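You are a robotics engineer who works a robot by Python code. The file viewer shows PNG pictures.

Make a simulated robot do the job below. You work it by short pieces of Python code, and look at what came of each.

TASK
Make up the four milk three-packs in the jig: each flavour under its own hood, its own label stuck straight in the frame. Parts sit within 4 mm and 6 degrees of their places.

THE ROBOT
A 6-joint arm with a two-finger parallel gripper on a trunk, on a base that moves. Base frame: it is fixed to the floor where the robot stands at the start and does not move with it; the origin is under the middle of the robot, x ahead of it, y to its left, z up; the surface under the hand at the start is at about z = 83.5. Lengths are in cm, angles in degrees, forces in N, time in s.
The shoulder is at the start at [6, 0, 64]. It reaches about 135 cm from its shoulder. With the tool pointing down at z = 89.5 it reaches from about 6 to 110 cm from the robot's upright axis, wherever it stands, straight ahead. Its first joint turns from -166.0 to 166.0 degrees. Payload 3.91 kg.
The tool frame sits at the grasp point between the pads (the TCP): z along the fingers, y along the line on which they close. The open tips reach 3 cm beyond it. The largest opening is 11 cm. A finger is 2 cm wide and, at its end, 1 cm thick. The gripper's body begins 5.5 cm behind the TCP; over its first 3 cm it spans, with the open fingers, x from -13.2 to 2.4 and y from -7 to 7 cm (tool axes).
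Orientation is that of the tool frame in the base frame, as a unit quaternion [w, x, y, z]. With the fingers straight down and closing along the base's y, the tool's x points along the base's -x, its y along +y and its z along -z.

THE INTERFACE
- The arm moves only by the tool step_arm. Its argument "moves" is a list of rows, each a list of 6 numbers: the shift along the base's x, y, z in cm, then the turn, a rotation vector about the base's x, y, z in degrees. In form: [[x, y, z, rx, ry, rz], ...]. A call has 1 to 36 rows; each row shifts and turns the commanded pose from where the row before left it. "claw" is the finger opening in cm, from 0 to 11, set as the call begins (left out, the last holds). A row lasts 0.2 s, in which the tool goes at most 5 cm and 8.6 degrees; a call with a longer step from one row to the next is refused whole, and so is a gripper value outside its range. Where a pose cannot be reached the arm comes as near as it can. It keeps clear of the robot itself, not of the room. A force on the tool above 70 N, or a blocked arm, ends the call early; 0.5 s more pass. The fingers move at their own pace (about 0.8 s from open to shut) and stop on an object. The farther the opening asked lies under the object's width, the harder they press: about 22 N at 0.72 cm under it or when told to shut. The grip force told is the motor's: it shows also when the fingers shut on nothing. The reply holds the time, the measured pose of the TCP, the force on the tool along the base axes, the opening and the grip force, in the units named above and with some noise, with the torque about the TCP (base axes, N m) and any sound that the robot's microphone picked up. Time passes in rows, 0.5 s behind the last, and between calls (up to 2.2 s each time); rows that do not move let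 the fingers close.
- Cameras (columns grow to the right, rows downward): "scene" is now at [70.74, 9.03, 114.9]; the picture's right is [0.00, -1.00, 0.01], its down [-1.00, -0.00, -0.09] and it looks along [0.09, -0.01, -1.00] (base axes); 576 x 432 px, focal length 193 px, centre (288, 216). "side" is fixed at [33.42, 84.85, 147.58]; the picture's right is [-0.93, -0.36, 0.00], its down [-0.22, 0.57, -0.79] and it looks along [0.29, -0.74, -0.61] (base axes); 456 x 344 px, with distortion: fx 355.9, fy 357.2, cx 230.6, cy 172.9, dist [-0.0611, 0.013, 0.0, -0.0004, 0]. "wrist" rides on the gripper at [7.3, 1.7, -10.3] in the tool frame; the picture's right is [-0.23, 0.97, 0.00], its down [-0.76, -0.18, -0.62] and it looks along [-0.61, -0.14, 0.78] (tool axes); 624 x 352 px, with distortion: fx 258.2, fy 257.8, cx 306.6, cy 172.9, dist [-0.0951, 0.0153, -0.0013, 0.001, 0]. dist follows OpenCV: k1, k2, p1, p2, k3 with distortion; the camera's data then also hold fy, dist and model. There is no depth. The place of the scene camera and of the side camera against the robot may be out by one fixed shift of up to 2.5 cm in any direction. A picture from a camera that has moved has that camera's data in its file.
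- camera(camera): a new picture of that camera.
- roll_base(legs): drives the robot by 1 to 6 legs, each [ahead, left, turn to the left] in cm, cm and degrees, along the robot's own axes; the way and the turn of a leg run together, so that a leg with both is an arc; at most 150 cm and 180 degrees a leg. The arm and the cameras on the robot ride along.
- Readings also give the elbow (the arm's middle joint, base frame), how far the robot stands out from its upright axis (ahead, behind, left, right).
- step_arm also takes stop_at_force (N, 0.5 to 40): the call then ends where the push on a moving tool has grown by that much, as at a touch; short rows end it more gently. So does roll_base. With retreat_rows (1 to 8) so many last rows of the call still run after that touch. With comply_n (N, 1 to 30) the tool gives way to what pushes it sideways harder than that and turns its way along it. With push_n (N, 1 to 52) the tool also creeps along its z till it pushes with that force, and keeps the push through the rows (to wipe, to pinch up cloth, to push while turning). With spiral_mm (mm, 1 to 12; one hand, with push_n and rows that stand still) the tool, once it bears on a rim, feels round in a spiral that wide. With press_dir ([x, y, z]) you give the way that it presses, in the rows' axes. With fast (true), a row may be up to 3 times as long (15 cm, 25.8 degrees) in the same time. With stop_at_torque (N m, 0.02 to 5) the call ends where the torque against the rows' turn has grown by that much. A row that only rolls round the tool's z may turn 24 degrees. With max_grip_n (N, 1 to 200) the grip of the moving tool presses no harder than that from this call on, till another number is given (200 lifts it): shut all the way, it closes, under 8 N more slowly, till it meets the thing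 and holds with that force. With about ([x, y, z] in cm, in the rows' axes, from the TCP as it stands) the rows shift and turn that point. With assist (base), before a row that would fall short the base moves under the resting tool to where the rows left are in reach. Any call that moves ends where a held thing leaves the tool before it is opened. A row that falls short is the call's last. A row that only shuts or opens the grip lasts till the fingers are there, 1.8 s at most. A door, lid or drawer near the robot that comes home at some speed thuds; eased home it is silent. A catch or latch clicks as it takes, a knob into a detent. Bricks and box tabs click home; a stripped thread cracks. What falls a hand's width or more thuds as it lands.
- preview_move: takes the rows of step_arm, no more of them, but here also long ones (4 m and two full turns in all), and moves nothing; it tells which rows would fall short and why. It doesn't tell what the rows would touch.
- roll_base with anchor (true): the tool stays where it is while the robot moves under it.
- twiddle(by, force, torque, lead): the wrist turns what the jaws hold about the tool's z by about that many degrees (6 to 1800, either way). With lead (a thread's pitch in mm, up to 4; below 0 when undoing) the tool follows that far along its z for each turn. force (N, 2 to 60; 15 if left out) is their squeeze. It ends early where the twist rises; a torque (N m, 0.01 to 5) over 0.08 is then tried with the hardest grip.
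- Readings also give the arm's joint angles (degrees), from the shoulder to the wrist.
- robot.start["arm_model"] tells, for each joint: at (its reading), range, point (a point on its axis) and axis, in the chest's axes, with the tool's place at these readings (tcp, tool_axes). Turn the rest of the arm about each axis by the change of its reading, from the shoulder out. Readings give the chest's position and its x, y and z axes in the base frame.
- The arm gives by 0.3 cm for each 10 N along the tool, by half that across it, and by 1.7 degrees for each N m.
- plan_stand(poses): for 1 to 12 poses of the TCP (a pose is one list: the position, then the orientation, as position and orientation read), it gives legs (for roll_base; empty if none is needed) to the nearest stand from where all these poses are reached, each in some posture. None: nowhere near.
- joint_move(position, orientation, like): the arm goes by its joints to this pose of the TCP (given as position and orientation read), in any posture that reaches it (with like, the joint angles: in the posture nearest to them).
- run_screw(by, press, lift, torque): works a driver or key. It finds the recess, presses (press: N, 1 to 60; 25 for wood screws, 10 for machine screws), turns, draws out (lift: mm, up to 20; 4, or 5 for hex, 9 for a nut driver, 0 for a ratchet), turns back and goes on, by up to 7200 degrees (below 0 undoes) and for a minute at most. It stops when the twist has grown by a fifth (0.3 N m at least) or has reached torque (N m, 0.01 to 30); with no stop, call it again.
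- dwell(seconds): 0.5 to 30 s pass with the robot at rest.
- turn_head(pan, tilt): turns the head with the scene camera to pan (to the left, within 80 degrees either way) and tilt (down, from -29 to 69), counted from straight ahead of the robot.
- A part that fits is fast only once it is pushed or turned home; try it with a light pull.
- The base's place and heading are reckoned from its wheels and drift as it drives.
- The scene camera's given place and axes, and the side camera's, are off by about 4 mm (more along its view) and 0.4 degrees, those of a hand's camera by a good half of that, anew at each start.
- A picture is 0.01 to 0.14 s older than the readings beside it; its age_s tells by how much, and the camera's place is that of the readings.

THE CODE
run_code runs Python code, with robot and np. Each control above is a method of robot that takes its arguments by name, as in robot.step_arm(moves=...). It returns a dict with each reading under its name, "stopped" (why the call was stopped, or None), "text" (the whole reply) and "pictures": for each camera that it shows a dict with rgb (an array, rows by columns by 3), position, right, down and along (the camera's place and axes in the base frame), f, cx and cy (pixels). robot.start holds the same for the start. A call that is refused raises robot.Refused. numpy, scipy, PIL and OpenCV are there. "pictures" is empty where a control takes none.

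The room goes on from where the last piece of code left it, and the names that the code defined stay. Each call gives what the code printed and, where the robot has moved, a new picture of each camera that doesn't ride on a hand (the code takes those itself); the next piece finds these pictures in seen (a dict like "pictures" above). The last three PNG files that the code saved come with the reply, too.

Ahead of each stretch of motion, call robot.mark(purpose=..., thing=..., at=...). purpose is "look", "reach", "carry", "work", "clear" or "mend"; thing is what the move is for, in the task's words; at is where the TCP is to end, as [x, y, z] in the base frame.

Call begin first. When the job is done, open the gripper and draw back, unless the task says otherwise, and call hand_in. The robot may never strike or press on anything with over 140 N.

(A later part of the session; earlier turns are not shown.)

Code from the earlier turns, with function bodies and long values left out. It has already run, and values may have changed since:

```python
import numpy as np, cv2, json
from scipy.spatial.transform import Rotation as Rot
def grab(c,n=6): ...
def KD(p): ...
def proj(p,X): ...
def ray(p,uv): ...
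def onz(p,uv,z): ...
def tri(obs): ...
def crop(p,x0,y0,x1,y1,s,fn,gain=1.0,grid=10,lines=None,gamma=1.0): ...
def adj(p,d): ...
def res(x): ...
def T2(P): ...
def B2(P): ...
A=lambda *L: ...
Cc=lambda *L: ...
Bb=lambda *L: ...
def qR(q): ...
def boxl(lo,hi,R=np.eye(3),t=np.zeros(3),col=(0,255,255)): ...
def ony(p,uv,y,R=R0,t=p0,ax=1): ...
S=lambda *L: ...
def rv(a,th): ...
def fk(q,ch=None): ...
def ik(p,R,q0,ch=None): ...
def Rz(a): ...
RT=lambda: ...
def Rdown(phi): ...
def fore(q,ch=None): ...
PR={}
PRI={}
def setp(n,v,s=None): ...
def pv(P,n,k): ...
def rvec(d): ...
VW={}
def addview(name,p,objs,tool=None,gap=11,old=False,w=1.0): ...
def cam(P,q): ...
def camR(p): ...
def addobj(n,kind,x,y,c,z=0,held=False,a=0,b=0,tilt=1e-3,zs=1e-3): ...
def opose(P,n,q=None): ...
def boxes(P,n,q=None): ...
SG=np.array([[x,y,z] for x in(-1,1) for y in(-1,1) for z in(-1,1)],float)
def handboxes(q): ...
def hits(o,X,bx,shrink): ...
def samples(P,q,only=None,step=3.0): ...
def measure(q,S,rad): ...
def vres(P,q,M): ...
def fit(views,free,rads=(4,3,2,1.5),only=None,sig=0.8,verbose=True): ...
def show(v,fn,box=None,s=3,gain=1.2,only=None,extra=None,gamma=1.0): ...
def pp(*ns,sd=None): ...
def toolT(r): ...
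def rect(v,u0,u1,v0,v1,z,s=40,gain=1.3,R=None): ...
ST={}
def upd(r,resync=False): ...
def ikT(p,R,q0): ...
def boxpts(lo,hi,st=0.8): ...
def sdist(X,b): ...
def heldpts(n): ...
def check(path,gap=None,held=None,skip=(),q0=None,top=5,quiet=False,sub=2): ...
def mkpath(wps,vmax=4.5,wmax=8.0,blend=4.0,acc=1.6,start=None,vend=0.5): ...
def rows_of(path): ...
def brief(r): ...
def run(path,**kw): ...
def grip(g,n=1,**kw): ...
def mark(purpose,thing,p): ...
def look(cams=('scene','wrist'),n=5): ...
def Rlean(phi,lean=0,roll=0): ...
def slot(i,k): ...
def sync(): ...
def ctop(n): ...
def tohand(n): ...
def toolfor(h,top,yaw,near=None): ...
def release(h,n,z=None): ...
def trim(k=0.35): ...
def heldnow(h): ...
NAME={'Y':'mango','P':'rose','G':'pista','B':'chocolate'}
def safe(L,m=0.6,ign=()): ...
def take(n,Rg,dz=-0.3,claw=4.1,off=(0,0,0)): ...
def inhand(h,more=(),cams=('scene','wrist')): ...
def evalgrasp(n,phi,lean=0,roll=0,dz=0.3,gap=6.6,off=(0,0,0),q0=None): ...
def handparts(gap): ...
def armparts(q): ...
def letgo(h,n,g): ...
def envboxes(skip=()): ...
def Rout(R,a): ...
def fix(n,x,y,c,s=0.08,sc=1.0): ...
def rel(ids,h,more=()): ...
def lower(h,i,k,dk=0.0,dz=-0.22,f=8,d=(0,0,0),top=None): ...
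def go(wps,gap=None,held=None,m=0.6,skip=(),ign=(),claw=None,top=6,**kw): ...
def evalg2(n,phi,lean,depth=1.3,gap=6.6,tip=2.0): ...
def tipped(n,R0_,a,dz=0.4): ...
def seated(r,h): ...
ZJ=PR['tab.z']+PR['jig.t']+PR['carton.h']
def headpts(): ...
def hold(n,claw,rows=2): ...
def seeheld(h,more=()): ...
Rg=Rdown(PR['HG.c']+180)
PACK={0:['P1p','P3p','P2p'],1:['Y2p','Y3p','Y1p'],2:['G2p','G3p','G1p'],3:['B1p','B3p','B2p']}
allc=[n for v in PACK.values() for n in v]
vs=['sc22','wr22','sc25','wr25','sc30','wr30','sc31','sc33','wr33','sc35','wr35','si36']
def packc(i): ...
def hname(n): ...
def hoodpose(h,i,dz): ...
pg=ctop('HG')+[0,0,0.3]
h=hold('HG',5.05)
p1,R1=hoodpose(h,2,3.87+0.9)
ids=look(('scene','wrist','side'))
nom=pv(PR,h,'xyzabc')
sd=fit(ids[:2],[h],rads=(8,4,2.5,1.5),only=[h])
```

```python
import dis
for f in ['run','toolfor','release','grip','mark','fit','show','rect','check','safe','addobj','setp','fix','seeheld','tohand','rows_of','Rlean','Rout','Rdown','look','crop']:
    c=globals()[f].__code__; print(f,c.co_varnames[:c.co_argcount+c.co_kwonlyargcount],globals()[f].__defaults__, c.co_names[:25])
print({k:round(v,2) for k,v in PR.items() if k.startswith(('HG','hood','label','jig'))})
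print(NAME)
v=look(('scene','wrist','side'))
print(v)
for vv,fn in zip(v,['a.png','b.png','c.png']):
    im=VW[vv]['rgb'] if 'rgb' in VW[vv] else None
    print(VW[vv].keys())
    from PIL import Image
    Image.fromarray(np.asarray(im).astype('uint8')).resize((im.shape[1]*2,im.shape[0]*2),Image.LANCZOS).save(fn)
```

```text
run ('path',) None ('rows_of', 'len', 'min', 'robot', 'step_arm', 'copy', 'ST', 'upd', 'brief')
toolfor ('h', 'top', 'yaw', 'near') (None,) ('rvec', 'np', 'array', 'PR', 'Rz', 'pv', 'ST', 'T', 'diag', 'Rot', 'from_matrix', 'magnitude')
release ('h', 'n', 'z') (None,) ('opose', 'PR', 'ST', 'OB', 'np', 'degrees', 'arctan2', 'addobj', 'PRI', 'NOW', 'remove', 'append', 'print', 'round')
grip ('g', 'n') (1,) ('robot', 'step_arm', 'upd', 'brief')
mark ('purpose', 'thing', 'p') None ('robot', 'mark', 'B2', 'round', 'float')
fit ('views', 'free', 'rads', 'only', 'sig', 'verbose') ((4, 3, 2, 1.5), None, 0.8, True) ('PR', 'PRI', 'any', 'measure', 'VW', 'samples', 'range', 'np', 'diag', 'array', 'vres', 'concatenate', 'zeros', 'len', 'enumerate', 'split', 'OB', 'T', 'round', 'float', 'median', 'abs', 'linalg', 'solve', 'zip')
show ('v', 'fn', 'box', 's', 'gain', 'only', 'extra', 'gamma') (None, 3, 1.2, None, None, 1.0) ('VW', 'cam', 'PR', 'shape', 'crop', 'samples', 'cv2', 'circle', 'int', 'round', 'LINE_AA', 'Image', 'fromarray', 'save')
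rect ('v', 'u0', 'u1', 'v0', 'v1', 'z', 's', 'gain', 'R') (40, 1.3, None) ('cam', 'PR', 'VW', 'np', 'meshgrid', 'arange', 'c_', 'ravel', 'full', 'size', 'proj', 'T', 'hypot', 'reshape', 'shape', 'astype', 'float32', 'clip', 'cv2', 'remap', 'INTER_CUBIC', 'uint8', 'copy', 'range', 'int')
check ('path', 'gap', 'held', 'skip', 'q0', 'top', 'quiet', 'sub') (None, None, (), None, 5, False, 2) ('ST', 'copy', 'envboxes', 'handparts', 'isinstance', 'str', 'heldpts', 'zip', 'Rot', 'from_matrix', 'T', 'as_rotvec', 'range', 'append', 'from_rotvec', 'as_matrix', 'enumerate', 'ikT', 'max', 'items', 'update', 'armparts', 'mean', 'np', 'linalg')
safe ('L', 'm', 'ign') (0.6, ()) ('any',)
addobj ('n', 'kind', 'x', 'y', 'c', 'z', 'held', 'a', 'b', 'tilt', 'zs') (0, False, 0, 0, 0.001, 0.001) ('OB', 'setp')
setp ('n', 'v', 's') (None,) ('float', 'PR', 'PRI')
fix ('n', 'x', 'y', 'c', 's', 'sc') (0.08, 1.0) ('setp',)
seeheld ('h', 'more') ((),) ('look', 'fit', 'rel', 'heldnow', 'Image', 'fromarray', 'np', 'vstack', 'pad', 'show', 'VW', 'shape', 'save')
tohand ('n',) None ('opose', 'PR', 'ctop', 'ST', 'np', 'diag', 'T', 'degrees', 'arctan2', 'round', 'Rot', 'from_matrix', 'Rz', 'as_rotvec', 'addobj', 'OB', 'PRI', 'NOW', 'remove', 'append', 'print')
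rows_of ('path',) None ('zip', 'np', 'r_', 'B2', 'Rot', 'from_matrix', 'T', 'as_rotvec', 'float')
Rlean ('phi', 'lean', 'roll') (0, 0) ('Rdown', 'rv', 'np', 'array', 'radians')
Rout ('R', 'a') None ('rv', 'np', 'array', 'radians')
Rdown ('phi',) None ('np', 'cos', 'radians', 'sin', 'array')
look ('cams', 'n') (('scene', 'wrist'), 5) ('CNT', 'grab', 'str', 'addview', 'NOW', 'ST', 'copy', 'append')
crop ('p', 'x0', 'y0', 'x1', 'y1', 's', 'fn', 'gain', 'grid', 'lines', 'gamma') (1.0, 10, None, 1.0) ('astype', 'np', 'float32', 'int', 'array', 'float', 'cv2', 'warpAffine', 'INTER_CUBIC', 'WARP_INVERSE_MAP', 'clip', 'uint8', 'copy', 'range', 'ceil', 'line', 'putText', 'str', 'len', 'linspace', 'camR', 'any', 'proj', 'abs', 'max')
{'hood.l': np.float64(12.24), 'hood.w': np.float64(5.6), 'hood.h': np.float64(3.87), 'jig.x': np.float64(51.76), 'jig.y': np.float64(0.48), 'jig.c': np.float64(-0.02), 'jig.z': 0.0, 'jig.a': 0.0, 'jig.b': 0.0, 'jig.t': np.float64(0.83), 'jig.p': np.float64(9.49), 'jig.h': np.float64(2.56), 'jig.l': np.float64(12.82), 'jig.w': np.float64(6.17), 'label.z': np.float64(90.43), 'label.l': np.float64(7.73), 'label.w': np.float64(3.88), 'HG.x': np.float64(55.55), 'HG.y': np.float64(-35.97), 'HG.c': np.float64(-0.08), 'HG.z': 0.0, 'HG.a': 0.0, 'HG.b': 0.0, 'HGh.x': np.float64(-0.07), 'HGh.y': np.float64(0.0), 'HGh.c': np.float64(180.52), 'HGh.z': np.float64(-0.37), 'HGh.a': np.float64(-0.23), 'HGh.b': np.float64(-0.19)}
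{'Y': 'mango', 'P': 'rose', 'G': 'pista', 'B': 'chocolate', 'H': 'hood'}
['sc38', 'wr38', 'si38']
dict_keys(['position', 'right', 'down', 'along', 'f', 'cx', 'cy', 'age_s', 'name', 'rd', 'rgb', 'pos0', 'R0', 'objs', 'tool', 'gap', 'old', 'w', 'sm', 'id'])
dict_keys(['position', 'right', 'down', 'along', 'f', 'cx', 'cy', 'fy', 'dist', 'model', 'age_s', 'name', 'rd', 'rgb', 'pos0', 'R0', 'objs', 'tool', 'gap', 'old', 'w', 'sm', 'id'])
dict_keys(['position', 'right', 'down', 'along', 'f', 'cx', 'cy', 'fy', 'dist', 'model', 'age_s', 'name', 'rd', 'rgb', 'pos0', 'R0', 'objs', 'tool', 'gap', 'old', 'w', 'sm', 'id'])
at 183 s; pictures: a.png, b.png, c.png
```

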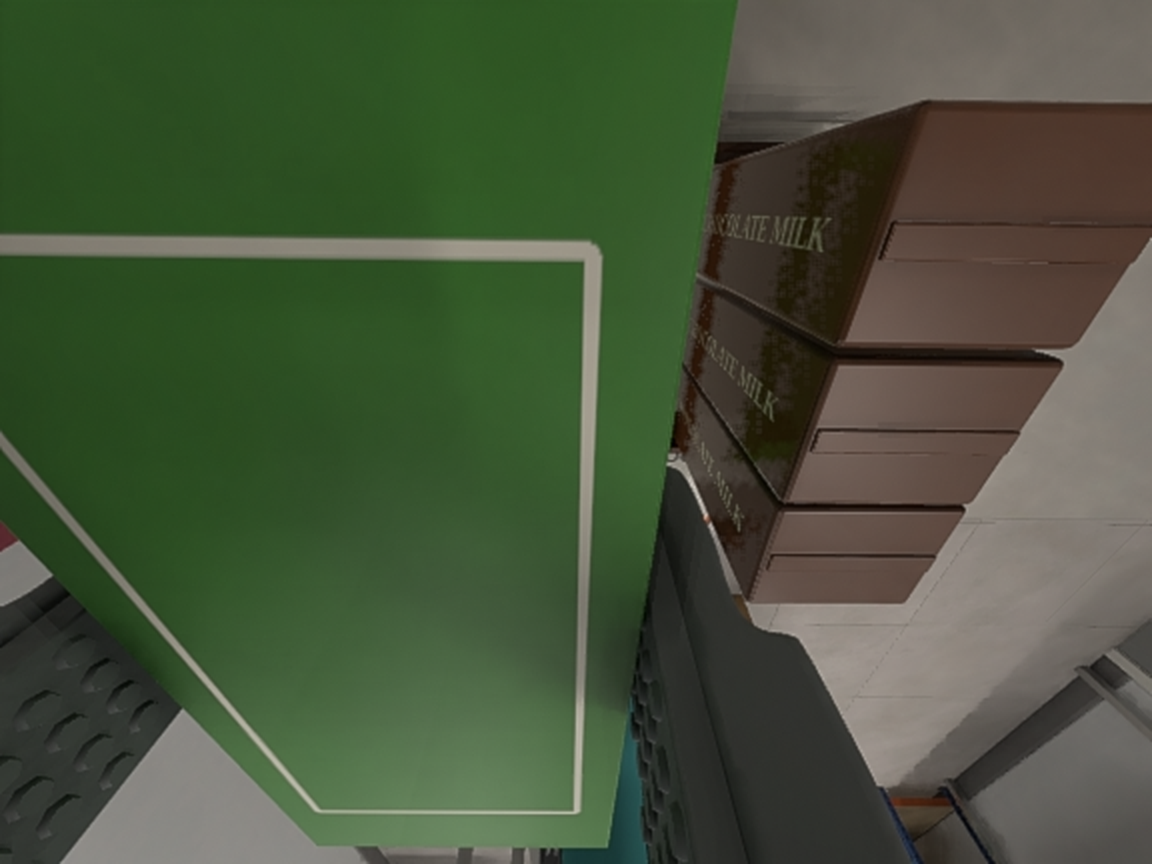

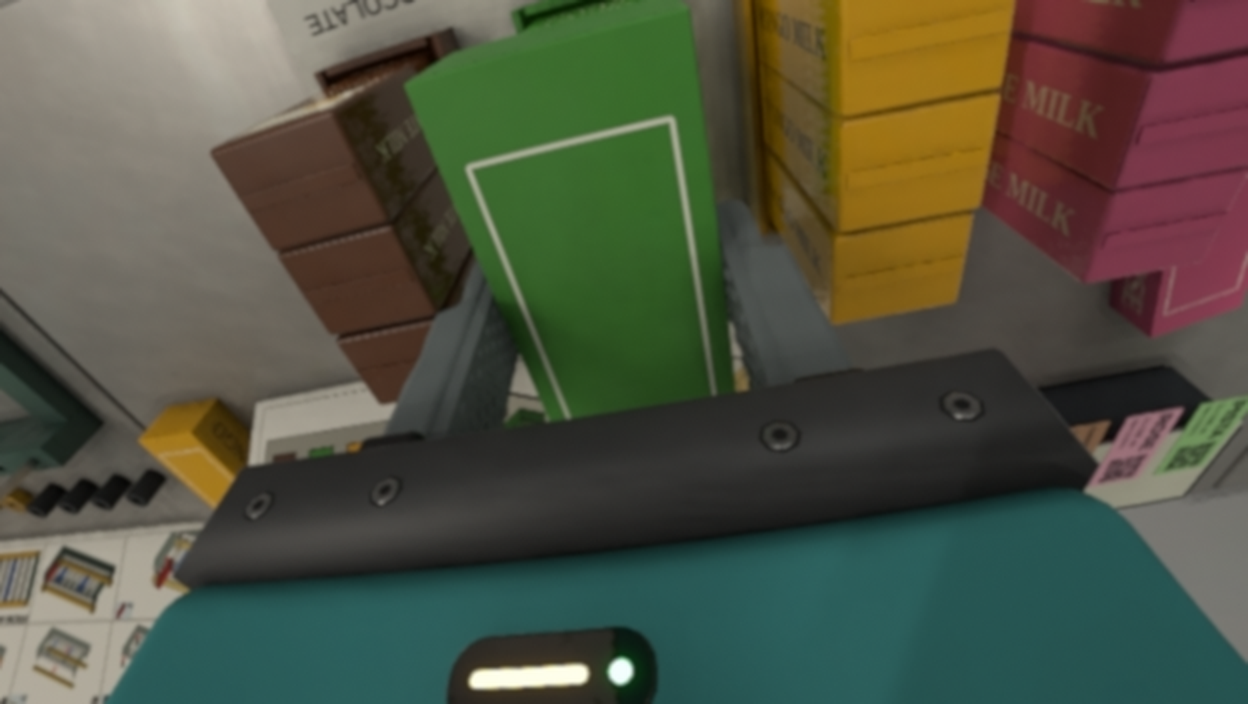

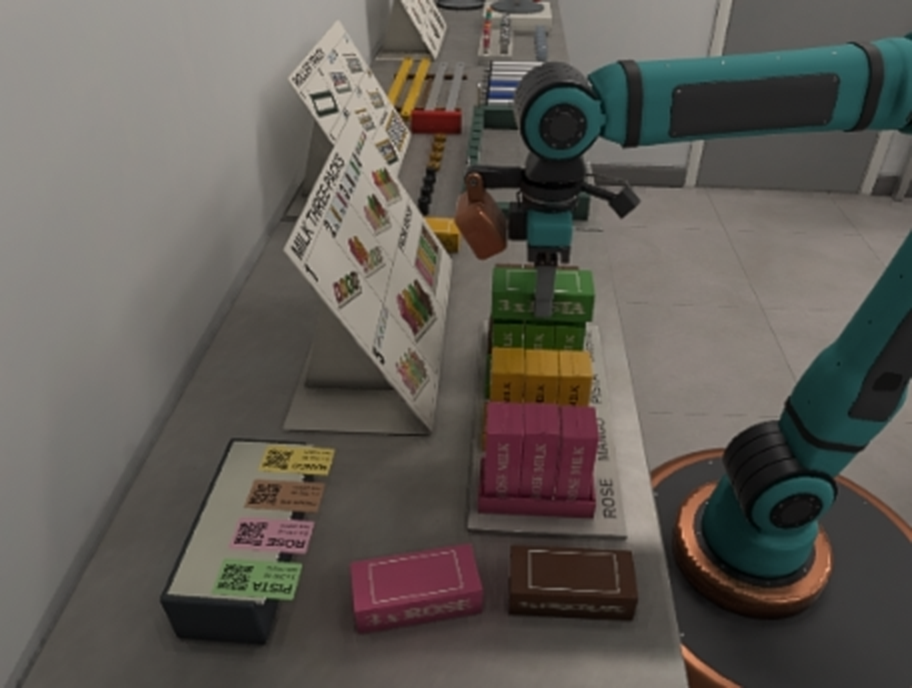

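```python
for k,val in dict(x=-0.08,y=0,z=-0.35,a=0,b=0,c=180).items(): PR['HGh.'+k]=val
p1,R1=hoodpose(h,2,3.87+0.3); p2,R2=hoodpose(h,2,3.87-0.8); p3,R3=hoodpose(h,2,0.1)
print(p1,p2,p3, ST['p'],ST['cp'])
print(Rot.from_matrix(R1@ST['R'].T).as_rotvec(degrees=True))
mark('carry','pista hood',p3)
path=[(p1,R1),(p1-[0,0,0.3],R1),(p1-[0,0,0.6],R1),(p1-[0,0,0.9],R1),(p1-[0,0,1.3],R1)]
z=p1[2]-1.3
while z>p3[2]+0.01:
    z=max(z-0.5,p3[2]); path.append((np.r_[p1[:2],z],R1))
print(len(path))
r=run(path,stop_at_force=5)
print(r['text'][:400]); print(ST['p'])
```

```text
[ 51.6   -4.3  100.66] [51.6  -4.3  99.56] [51.6  -4.3  96.59] [ 51.57  -4.36 101.34] [ 51.56  -4.32 101.29]
[-0.02 -0.11 -0.05]
11
t=185.9 p=[51.47 -4.25 97.28] dp=[-0.14  0.04  0.69] dR=[0.13 0.1  0.05] F=[ 0.39 -0.43  0.3 ] Tq=[ 0.   -0.05  0.01] gap=5.57 gf=14.0 stopped=None
    ["joints allow a turn about the tool's z of: [160.0, -180.0]"]
time: 185.9
position: [50.44, 11.07, 97.28]
orientation: [-0.001, -0.149, 0.989, 0.001]
ft_force: [0.5, -0.3, 0.3]
ft_torque: [0.02, -0.05, 0.01]
finger_gap: 5.57
finger_force: 14.0
joint angles: [-23.8, -19.1, 0.0, 117.8, 0.0, 81.4, 6.6]
elbow: [0.1, -10.91, 121.32]
joints allow a turn about the tool's z of: [160.0, -180.0]
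robot x, y, heading: [7.83, -5.01, 0.1]
stands out: [54.0, 30.5, 30.5, 30
[51.47 -4.25 97.28]
at 186 s; pictures: scene, side
```

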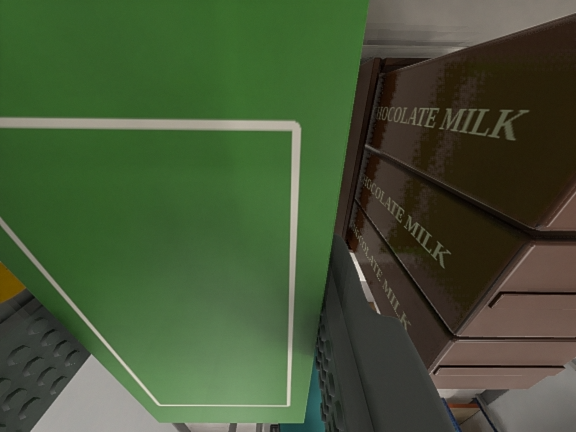

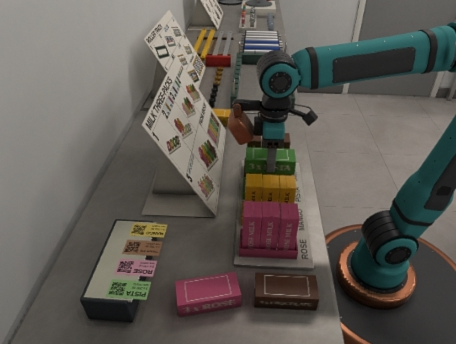

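```python
print(r['text'])
v=look(('scene','wrist','side'))
print(ST['p'],ST['cp'])
c_=robot.camera(camera='wrist'); print(c_['text'])
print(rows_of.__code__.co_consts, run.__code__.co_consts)
dis.dis(run)
for vv,fn in zip(v[1:],['b.png','c.png']):
    im=VW[vv]['rgb']
    Image.fromarray(np.asarray(im).astype('uint8')).resize((im.shape[1]*2,im.shape[0]*2),Image.LANCZOS).save(fn)
```

```text
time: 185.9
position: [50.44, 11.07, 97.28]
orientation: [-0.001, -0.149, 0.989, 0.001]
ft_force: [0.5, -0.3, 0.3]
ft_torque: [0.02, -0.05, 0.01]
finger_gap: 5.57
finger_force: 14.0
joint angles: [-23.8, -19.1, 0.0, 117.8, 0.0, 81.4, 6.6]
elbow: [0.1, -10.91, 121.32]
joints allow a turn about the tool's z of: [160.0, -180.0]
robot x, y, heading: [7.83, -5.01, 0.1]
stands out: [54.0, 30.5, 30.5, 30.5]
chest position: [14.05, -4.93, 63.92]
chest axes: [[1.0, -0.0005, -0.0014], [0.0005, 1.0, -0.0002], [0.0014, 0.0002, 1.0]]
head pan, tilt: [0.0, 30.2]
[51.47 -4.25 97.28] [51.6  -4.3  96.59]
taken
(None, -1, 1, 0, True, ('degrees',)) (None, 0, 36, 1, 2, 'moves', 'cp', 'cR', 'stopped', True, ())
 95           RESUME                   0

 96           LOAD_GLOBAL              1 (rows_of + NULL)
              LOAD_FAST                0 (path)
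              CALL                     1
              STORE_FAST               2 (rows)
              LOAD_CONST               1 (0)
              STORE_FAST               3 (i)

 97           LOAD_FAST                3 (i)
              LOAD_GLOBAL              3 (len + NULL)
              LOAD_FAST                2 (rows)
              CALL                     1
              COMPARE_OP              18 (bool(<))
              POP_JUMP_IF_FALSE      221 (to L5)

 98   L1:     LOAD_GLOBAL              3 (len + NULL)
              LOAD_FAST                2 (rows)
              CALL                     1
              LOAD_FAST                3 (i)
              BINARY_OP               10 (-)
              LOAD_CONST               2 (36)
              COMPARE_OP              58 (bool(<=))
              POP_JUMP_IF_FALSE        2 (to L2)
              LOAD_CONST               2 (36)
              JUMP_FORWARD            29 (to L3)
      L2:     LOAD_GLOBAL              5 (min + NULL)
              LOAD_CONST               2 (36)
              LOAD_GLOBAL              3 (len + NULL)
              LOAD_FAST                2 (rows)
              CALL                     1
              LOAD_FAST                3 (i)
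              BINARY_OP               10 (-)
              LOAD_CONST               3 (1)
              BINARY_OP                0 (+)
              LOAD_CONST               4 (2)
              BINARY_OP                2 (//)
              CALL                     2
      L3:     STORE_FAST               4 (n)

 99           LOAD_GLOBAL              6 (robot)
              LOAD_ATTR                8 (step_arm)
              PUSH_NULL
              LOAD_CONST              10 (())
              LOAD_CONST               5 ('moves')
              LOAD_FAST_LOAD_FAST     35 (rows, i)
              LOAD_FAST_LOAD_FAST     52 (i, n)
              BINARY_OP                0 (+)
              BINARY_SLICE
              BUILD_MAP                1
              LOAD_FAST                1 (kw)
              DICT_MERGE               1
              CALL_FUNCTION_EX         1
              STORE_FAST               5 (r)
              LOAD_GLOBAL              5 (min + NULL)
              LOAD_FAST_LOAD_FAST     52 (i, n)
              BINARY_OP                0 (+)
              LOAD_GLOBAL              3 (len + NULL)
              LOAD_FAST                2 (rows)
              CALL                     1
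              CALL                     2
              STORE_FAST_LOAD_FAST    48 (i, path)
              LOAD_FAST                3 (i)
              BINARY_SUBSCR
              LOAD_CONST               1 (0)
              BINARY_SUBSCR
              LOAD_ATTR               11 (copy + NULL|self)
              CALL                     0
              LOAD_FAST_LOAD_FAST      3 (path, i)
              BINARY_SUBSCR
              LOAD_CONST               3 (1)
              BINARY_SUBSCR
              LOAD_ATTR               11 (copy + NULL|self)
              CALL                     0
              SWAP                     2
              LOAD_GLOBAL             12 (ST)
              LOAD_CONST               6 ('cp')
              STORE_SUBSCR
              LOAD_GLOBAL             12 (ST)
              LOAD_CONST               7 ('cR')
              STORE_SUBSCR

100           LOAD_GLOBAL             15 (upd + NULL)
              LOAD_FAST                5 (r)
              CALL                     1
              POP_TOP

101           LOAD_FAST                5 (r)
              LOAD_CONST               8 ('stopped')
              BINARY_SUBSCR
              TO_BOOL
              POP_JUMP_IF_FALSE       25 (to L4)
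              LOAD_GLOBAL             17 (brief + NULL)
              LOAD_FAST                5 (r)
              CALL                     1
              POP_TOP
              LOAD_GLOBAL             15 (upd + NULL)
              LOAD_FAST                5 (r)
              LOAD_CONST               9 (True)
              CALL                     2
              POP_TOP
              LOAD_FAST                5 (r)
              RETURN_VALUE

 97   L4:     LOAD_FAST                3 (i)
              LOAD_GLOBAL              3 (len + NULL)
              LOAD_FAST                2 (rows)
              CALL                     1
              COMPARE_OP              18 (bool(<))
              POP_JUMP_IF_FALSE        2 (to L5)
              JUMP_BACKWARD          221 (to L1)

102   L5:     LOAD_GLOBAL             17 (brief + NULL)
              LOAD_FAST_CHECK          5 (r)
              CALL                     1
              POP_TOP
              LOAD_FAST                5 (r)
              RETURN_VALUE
at 186 s; pictures: b.png, c.png
```

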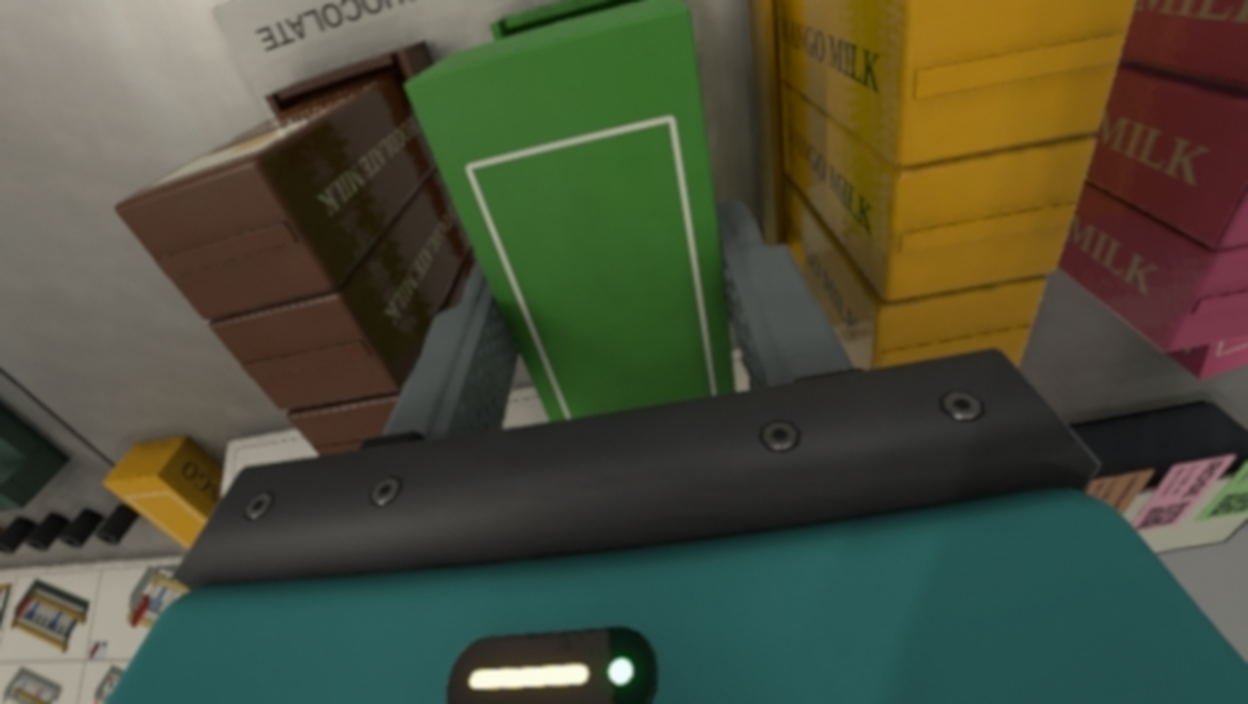

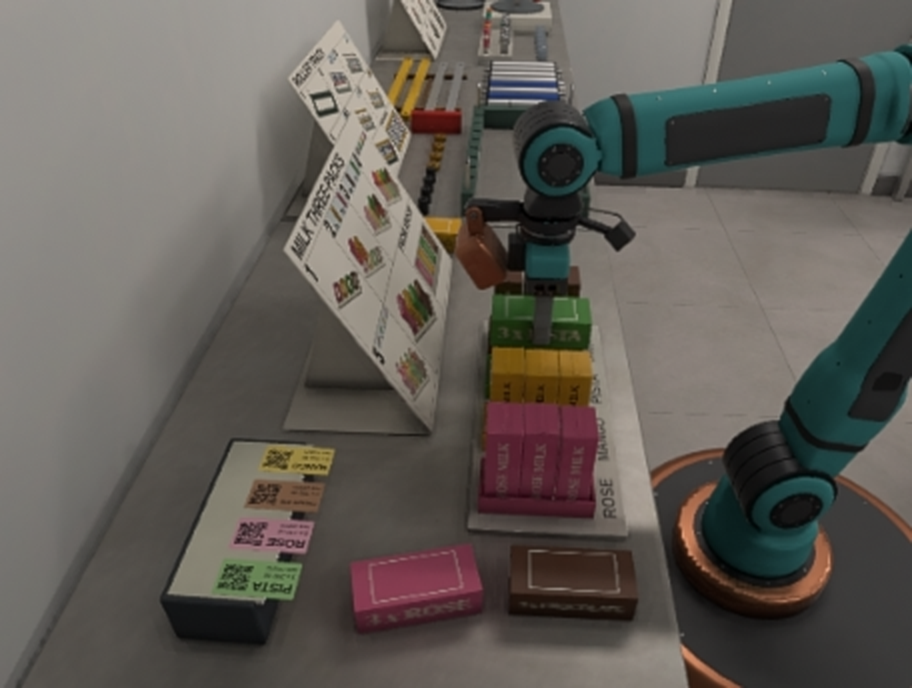

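```python
ST['cp']=np.array([51.56,-4.32,97.22])
def line(p,R=None,step=0.25,start=None):
    p0,R0=(ST['cp'],ST['cR']) if start is None else start
    R=R0 if R is None else R; p=np.array(p,float)
    w=Rot.from_matrix(R@R0.T).as_rotvec()
    n=max(1,int(np.ceil(np.linalg.norm(p-p0)/step-1e-6)),int(np.ceil(np.degrees(np.linalg.norm(w))/8)))
    return [(p0+(p-p0)*i/n,Rot.from_rotvec(w*i/n).as_matrix()@R0) for i in range(n+1)]
r=run(line([51.62,-4.33,96.25],step=0.2),stop_at_force=5)
print(r['text'][:300]); print(ST['p']); heldnow(h)
```

```text
t=187.4 p=[51.59 -4.24 96.82] dp=[-0.03  0.09  0.57] dR=[0.02 0.11 0.05] F=[ 0.71 -0.43  1.2 ] Tq=[-0.02 -0.01 -0.01] gap=5.57 gf=13.8 stopped=stopped in row 5: the force on the tool changed by as much as was asked; the commanded pose now lies on the row's line, as far along as the tool got
    ["joints allow a turn about the tool's z of: [160.0, -180.0]", "stopped in row 5: the force on the tool changed by as much as was asked; the commanded pose now lies on the row's line, as far along as the tool got"]
time: 187.4
position: [50.55, 11.12, 96.82]
orientation: [-0.001, -0.149, 0.989, 0.0]
ft_force: [0.8, -0.2, 1.2]
ft_torque: [-0.02, -0.02, -0.01]
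finger_gap: 5.57
finger_force: 13.8
joint angles: [-23.7, -19.1, 0.0, 118.2, 0.0, 80.9, 6.6]
elbow: [0.38, -10.98, 121.71]
joints allow a turn about the t
[51.59 -4.24 96.82]
held top [51.66 -4.24 96.47] bottom [51.66 -4.23 92.6 ] yaw 0.0
at 187 s; pictures: scene, side
```

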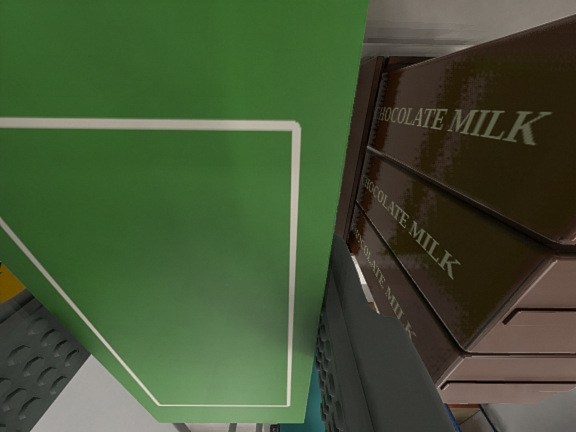

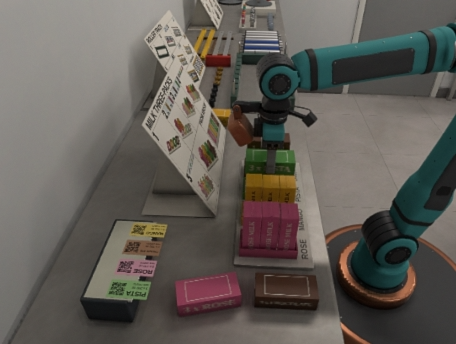

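```python
print({k:round(PR[k],2) for k in PR if k.startswith(('HY','tab','sign'))})
E=envboxes()
print(type(E), list(E.keys()) if isinstance(E,dict) else [e[0] for e in E])
hp=handparts(7.8)
for k,x in hp.items(): 
    try: print(k, np.array(x[0] if isinstance(x,tuple) else x).min(0), np.array(x[0] if isinstance(x,tuple) else x).max(0), x[1] if isinstance(x,tuple) else '')
    except Exception as e: print(k,e)
top=ctop('HY'); print(top)
for lean in (0,-10,-15,-20,10):
  for du in (0,-2.5):
    R=Rlean(180+PR['HY.c'],lean); p=top+[du,0,0.3]
    print('lean',lean,'du',du,'z',R[:,2])
    check(line(p,R,step=2,start=(p+[0,0,16],R)),7.6,skip=('HY','HGh'),top=3)
```

```text
{'tab.z': np.float64(83.45), 'sign.x': np.float64(64.9), 'sign.y': np.float64(-15.7), 'sign.c': np.float64(1.1), 'sign.z': 0.0, 'sign.a': 0.0, 'sign.b': 0.0, 'sign.e': np.float64(60.02), 'sign.z0': np.float64(83.95), 'sign.h': np.float64(30.06), 'sign.w': np.float64(42.13), 'HY.x': np.float64(70.52), 'HY.y': np.float64(-43.08), 'HY.c': np.float64(-0.66), 'HY.z': 0.0, 'HY.a': 0.0, 'HY.b': 0.0}
<class 'dict'> ['jig00', 'jig01', 'jig02', 'jig03', 'jig10', 'jig11', 'jig12', 'jig13', 'jig20', 'jig21', 'jig22', 'jig23', 'jig30', 'jig31', 'jig32', 'jig33', 'jig4', 'sign', 'block', 'LY', 'LB', 'LP', 'LG', 'HP', 'HB', 'HY', 'Y2p', 'Y3p', 'Y1p', 'P2p', 'P3p', 'P1p', 'G1p', 'G3p', 'G2p', 'B2p', 'B3p', 'B1p', 'table', 'wall', 'sign2', 'stand2', 'track', 'pin1', 'pin2', 'fin0', 'fin1', 'standplate']
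fingers [-1.3 -5.4 -5.5] [1.3 5.4 3. ] 0
body [ -4.6   -5.45 -10.3 ] [ 2.4   5.45 -5.5 ] 0
head [-10.39  -3.6  -14.39] [-2.5   3.6  -2.92] 0
bracket [ -9.   -1.2 -14. ] [ -3.    1.2 -11.4] 0
cam [  8.3   1.9 -11.1] [  8.3   1.9 -11.1] 2.1
camarm [  4.5   1.  -13. ] [  6.5   1.4 -11.6] 1.0
flange [  0.   0. -17.] [  0.    0.  -11.5] 3.8
[ 70.52 -43.08  87.33]
lean 0 du 0 z [ 0.  0. -1.]
rows 8 ikerr 0.00 qend [ 13.  10.  99.   0.  71. -30.] limit margin [151.  92.  48. 164.  28. 142.] max dq [0. 0. 2. 0. 2. 0.]
    body-sign 0.9@8; fingers-sign 1.0@6; fingers-table 1.2@8
lean 0 du -2.5 z [ 0.  0. -1.]
rows 8 ikerr 0.00 qend [ 14.   8. 102.   0.  70. -31.] limit margin [150.  90.  45. 164.  28. 141.] max dq [0. 0. 2. 0. 2. 0.]
    body-sign 0.9@8; fingers-sign 0.9@8; fingers-table 1.2@8
lean -10 du 0 z [ 0.17 -0.   -0.98]
rows 8 ikerr 0.00 qend [ 15.   7. 103.   6.  61. -34.] limit margin [149.  89.  44. 158.  37. 138.] max dq [0. 0. 2. 0. 2. 0.]
    body-sign 0.9@8; fingers-sign 1.0@8; fingers-table 1.0@8
lean -10 du -2.5 z [ 0.17 -0.   -0.98]
rows 8 ikerr 0.00 qend [ 16.   5. 106.   6.  61. -35.] limit margin [148.  87.  41. 158.  37. 137.] max dq [0. 1. 2. 0. 2. 0.]
    fingers-sign 0.9@8; fingers-table 1.0@8; fingers-standplate 1.4@8
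lean -15 du 0 z [ 0.26 -0.   -0.97]
rows 8 ikerr 0.00 qend [ 15.   6. 105.   9.  57. -36.] limit margin [149.  88.  42. 155.  42. 136.] max dq [0. 1. 2. 0. 2. 0.]
    body-sign 0.9@8; fingers-sign 1.0@8; fingers-table 1.0@8
lean -15 du -2.5 z [ 0.26 -0.   -0.97]
rows 8 ikerr 0.00 qend [ 17.   4. 107.  10.  57. -38.] limit margin [147.  86.  40. 154.  42. 134.] max dq [0. 1. 2. 0. 2. 0.]
    fingers-sign 0.9@8; fingers-table 1.0@8; fingers-standplate 1.4@8
lean -20 du 0 z [ 0.34 -0.   -0.94]
rows 8 ikerr 0.00 qend [ 16.   4. 107.  14.  52. -40.] limit margin [148.  86.  40. 150.  47. 132.] max dq [0. 1. 2. 0. 2. 1.]
    body-sign 0.9@8; fingers-sign 1.0@8; fingers-table 1.0@8
lean -20 du -2.5 z [ 0.34 -0.   -0.94]
rows 8 ikerr 0.00 qend [ 18.   3. 109.  14.  52. -41.] limit margin [146.  84.  38. 150.  47. 131.] max dq [0. 1. 2. 0. 2. 1.]
    fingers-sign 0.9@8; fingers-table 1.0@8; fingers-standplate 1.4@8
lean 10 du 0 z [-0.17  0.   -0.98]
rows 8 ikerr 0.00 qend [ 12.  13.  96.  -5.  80. -27.] limit margin [152.  95.  51. 159.  18. 144.] max dq [0. 0. 2. 0. 2. 0.]
    body-sign 0.9@8; fingers-sign 1.0@6.5; fingers-table 1.0@8
lean 10 du -2.5 z [-0.17  0.   -0.98]
rows 8 ikerr 0.00 qend [ 13.  11.  98.  -5.  80. -28.] limit margin [151.  93.  49. 159.  19. 143.] max dq [0. 0. 2. 0. 2. 0.]
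    body-sign 0.9@8; fingers-sign 1.0@8; fingers-table 1.0@8
at 187 s; pictures: none, as the robot has not moved
```

```python
def dropHood(h,n,i,g=7.4):
    t,b=heldnow(h)
    release(h,n,z=t[2]-PR['tab.z']-PR['hood.h'])
    mark('clear',hname(n[:2]),ST['p']+[0,0,7]); return grip(g)
top=ctop('HY'); R=Rdown(180+PR['HY.c']); hov=top+[-1.5,-0.6,8]
wps=[(np.r_[ST['cp'][:2],104],ST['cR'],3.0),(np.array([54,-40,104.]),R,8.0),(hov,R,0)]
path=mkpath(wps); check(path,7.4,skip=('HGh',),top=6)
dropHood(h,'HGp',2)
print(ctop('HGp'))
mark('reach','mango hood',top+[0,0,0.3])
go(wps,7.4,ign=('fingers-HGp','fingers-G1p','fingers-G2p','fingers-G3p'))
v=look(('scene','wrist'))
show(v[0],'a.png',None,2); show(v[1],'b.png',None,2)
```

```text
rows 16 ikerr 0.00 qend [ 14.   7.  94.   0.  79. -31.] limit margin [140.  65.  29. 164.  27. 138.] max dq [6. 4. 3. 0. 3. 6.]
    fingers-G3p 1.2@0; fingers-G2p 1.5@0; fingers-G1p 1.7@0; fingers-Y3p 1.9@0; fingers-B3p 2.0@0; fingers-Y1p 2.0@0
held top [51.66 -4.24 96.47] bottom [51.66 -4.23 92.6 ] yaw 0.0
set at [51.66 -4.24 96.47] 0.0
t=188.0 p=[51.58 -4.25 96.82] dp=[-0.01 -0.02  0.  ] dR=[ 0.02  0.11 -0.11] F=[ 0.01 -0.32  0.2 ] Tq=[0.   0.   0.02] gap=7.44 gf=0.1 stopped=None
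    ['mean force: [0.27, 0.07, 0.39]', "joints allow a turn about the tool's z of: [160.0, -180.0]"]
[51.66 -4.24 96.47]
rows 16 ikerr 0.00 qend [ 14.   7.  94.   0.  79. -31.] limit margin [140.  65.  29. 164.  27. 138.] max dq [6. 4. 3. 0. 3. 6.]
    fingers-HGp 0.9@0; fingers-G3p 1.2@0; fingers-G2p 1.5@0; fingers-G1p 1.7@0; fingers-Y3p 1.9@0; fingers-B3p 2.0@0
t=191.7 p=[ 69.   -43.81  95.37] dp=[-0.02 -0.13  0.04] dR=[ 0.11 -0.02 -0.34] F=[0.6  0.24 0.1 ] Tq=[-0.01  0.04 -0.01] gap=7.44 gf=0.1 stopped=None
    ["joints allow a turn about the tool's z of: [200.0, -140.0]"]
at 192 s; pictures: scene, side, a.png, b.png
```

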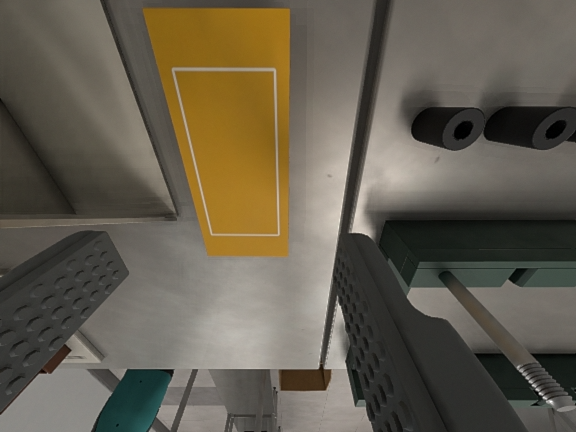

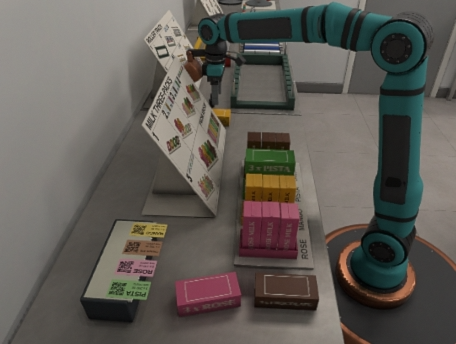

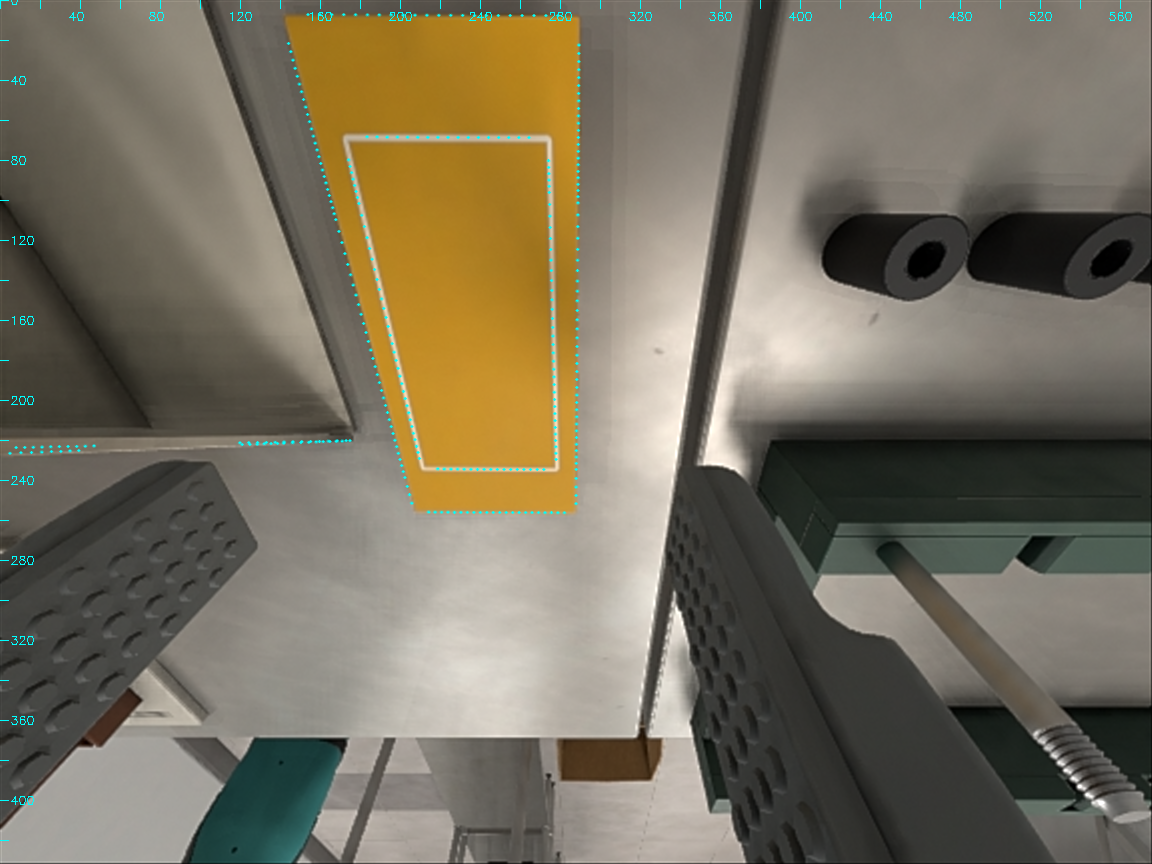

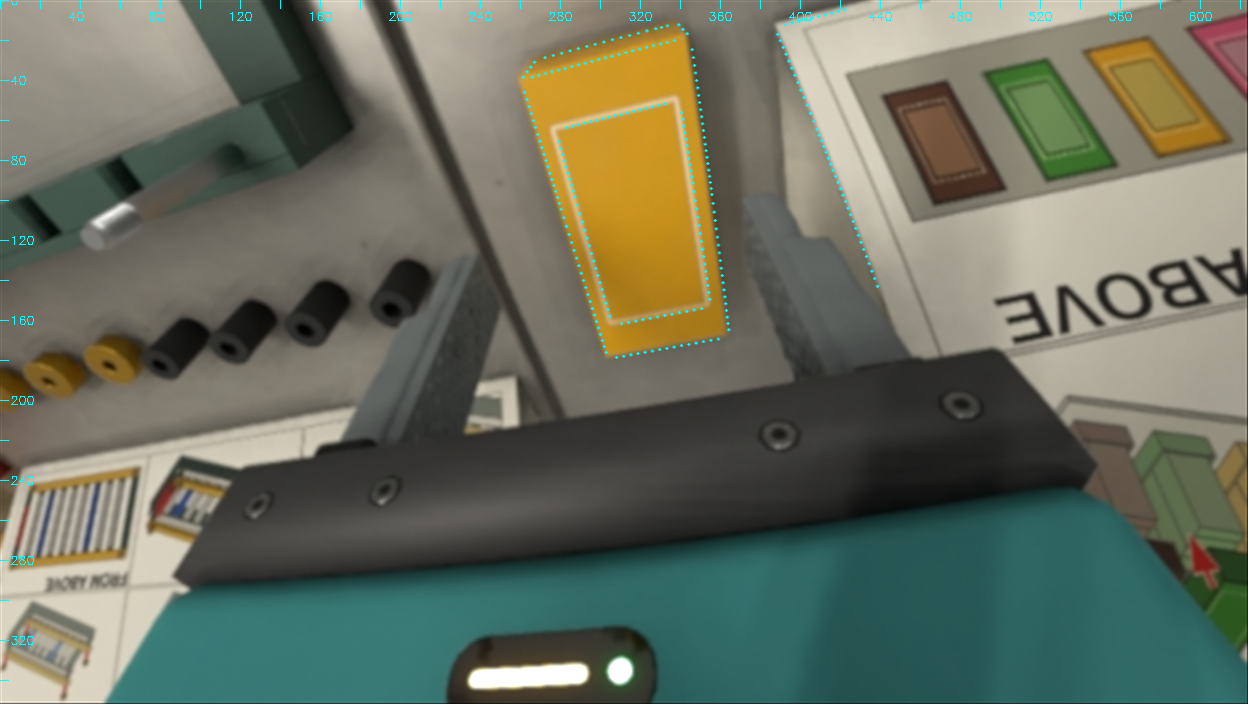

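```python
fit(v,['HY.x','HY.y','HY.c'],only=['HY']); pp(['HY.x','HY.y','HY.c'])
top=ctop('HY'); R=Rdown(180+PR['HY.c']); p=top+[0,0,0.3]
wps=[(top+[-0.2,-0.1,4.5],R,2.0),(p,R,0)]
path=mkpath(wps,vmax=2.5); check(path,7.4,top=5)
print(p,ST['p'],ST['cp'])
```

```text
fit {'sc40': (271, 0.28), 'wr40': (203, 0.83)}
Traceback (most recent call last):
  File "code74", line 1, in <module>
    fit(v,['HY.x','HY.y','HY.c'],only=['HY']); pp(['HY.x','HY.y','HY.c'])
                                               ~~^^^^^^^^^^^^^^^^^^^^^^^^
TypeError: can only concatenate list (not "str") to list
at 192 s; pictures: none, as the robot has not moved
```

```python
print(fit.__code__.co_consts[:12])
print({k:(round(PR[k],2),PRI.get(k)) for k in PR if k.startswith('HY')})
fit(v,['HY'],only=['HY']); pp('HY')
print({k:round(PR[k],2) for k in PR if k.startswith('HY')})
top=ctop('HY'); R=Rdown(180+PR['HY.c']); p=top+[0,0,0.3]
wps=[(top+[-0.2,-0.1,4.5],R,2.0),(p,R,0)]
path=mkpath(wps,vmax=2.5); check(path,7.4,top=5)
print(p,ST['p'],ST['cp'])
```

```text
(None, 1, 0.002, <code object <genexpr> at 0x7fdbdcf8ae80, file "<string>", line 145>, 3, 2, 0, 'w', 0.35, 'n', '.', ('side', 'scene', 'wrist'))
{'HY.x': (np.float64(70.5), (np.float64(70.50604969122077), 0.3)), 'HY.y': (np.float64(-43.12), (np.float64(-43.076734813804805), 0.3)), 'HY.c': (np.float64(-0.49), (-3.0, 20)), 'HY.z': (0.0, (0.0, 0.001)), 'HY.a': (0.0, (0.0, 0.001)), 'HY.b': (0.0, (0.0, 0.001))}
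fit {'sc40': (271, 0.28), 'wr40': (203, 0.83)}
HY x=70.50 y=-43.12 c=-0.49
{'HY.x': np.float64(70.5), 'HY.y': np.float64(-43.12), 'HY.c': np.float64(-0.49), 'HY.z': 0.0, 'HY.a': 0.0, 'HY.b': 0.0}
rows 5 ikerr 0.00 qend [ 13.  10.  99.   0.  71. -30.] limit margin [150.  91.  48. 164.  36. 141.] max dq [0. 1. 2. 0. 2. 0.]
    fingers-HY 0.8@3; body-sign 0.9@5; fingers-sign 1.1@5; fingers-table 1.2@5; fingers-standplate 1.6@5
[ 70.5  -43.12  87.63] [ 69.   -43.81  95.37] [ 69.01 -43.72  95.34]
at 192 s; pictures: none, as the robot has not moved
```

```python
mark('reach','mango hood',p)
r=go(wps,7.4,vmax=2.5)
h=hold('HY',5.05)
print(h,ST['p'],ST['gap']); print({k:round(PR[k],2) for k in PR if k.startswith(h)})
heldnow(h)
p1,R1=hoodpose(h,1,3.87+0.7); print(p1)
wps=[(ST['cp']+[-0.3,-0.5,5],ST['cR'],2.0),(np.array([62.,-44,102.]),ST['cR'],5.0),(np.array([51.5,-38.,104.]),R1,5.0),(np.r_[p1[:2],104]-[0,3,0],R1,2.5),(p1,R1,0)]
path=mkpath(wps,vmax=4.0); check(path,5.57,held=h,skip=('table',),top=8)
```

```text
rows 5 ikerr 0.00 qend [ 13.  10.  99.   0.  71. -30.] limit margin [150.  91.  48. 164.  36. 141.] max dq [0. 1. 2. 0. 2. 0.]
    fingers-HY 0.8@3; body-sign 0.9@5; fingers-sign 1.1@5; fingers-table 1.2@5; fingers-standplate 1.6@5; head-sign 2.9@3.5
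t=193.2 p=[ 70.28 -43.03  87.57] dp=[-0.22  0.1  -0.06] dR=[-0.13 -0.1  -0.06] F=[-1.    0.83 -0.2 ] Tq=[-0.01 -0.02  0.01] gap=7.44 gf=0.1 stopped=None
    ["joints allow a turn about the tool's z of: [200.0, -140.0]"]
t=194.4 p=[ 70.27 -43.07  87.59] dp=[-0.15  0.02 -0.02] dR=[ 0.03 -0.08 -0.04] F=[-0.26  0.18 -1.3 ] Tq=[ 0.   -0.03  0.02] gap=5.52 gf=12.6 stopped=None
    ['mean force: [-0.25, -0.14, -0.05]', "joints allow a turn about the tool's z of: [200.0, -140.0]"]
in hand [-0.23  0.05 -0.26] -179.9 [-0.02 -0.11 -0.  ]
HYh [ 70.27 -43.07  87.59] 5.52
{'HYh.x': -0.23, 'HYh.y': 0.0, 'HYh.c': -180.0, 'HYh.z': -0.26, 'HYh.a': 0.0, 'HYh.b': -0.11}
held top [ 70.5  -43.07  87.33] bottom [ 70.5  -43.07  83.45] yaw -0.5
[ 51.41   5.2  100.98]
rows 21 ikerr 0.00 qend [-37. -17. 113.  -0.  84.  20.] limit margin [127.  65.  34. 164.  27. 136.] max dq [6. 4. 3. 0. 3. 6.]
    held-Y2p 0.7@21; held-Y3p 0.7@21; held-Y1p 0.7@21; body-sign 0.9@0; fingers-Y3p 1.9@21; fingers-Y2p 2.0@21; fingers-sign 2.0@0; fingers-Y1p 2.2@21
at 194 s; pictures: scene, side
```

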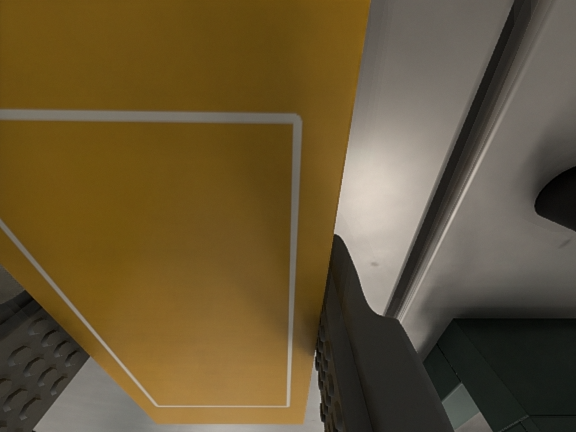

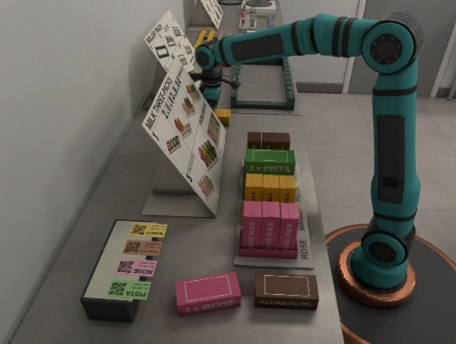

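```python
mark('carry','mango hood',hoodpose(h,1,0.3)[0])
r=go(wps,5.57,held=h,vmax=4.0)
v=look(('scene','wrist'))
heldnow(h); print(packc(1))
show(v[0],'a.png',None,2); show(v[1],'b.png',None,2)
```

```text
rows 21 ikerr 0.00 qend [-37. -17. 113.  -0.  84.  20.] limit margin [127.  65.  34. 164.  27. 136.] max dq [6. 4. 3. 0. 3. 6.]
    held-Y2p 0.7@21; held-Y3p 0.7@21; held-Y1p 0.7@21; body-sign 0.9@0; fingers-Y3p 1.9@21; fingers-Y2p 2.0@21
t=199.1 p=[ 51.23   5.09 100.82] dp=[-0.18 -0.11 -0.16] dR=[-0.03 -0.11  0.05] F=[-0.03 -0.1  -0.4 ] Tq=[-0.01  0.01 -0.01] gap=5.56 gf=13.1 stopped=None
    ["joints allow a turn about the tool's z of: [150.0, -190.0]"]
held top [ 51.46   5.09 100.56] bottom [51.47  5.09 96.68] yaw 0.0
(array([51.64,  5.2 , 90.22]), array([11.44,  4.91, 11.86]))
at 199 s; pictures: scene, side, a.png, b.png
```

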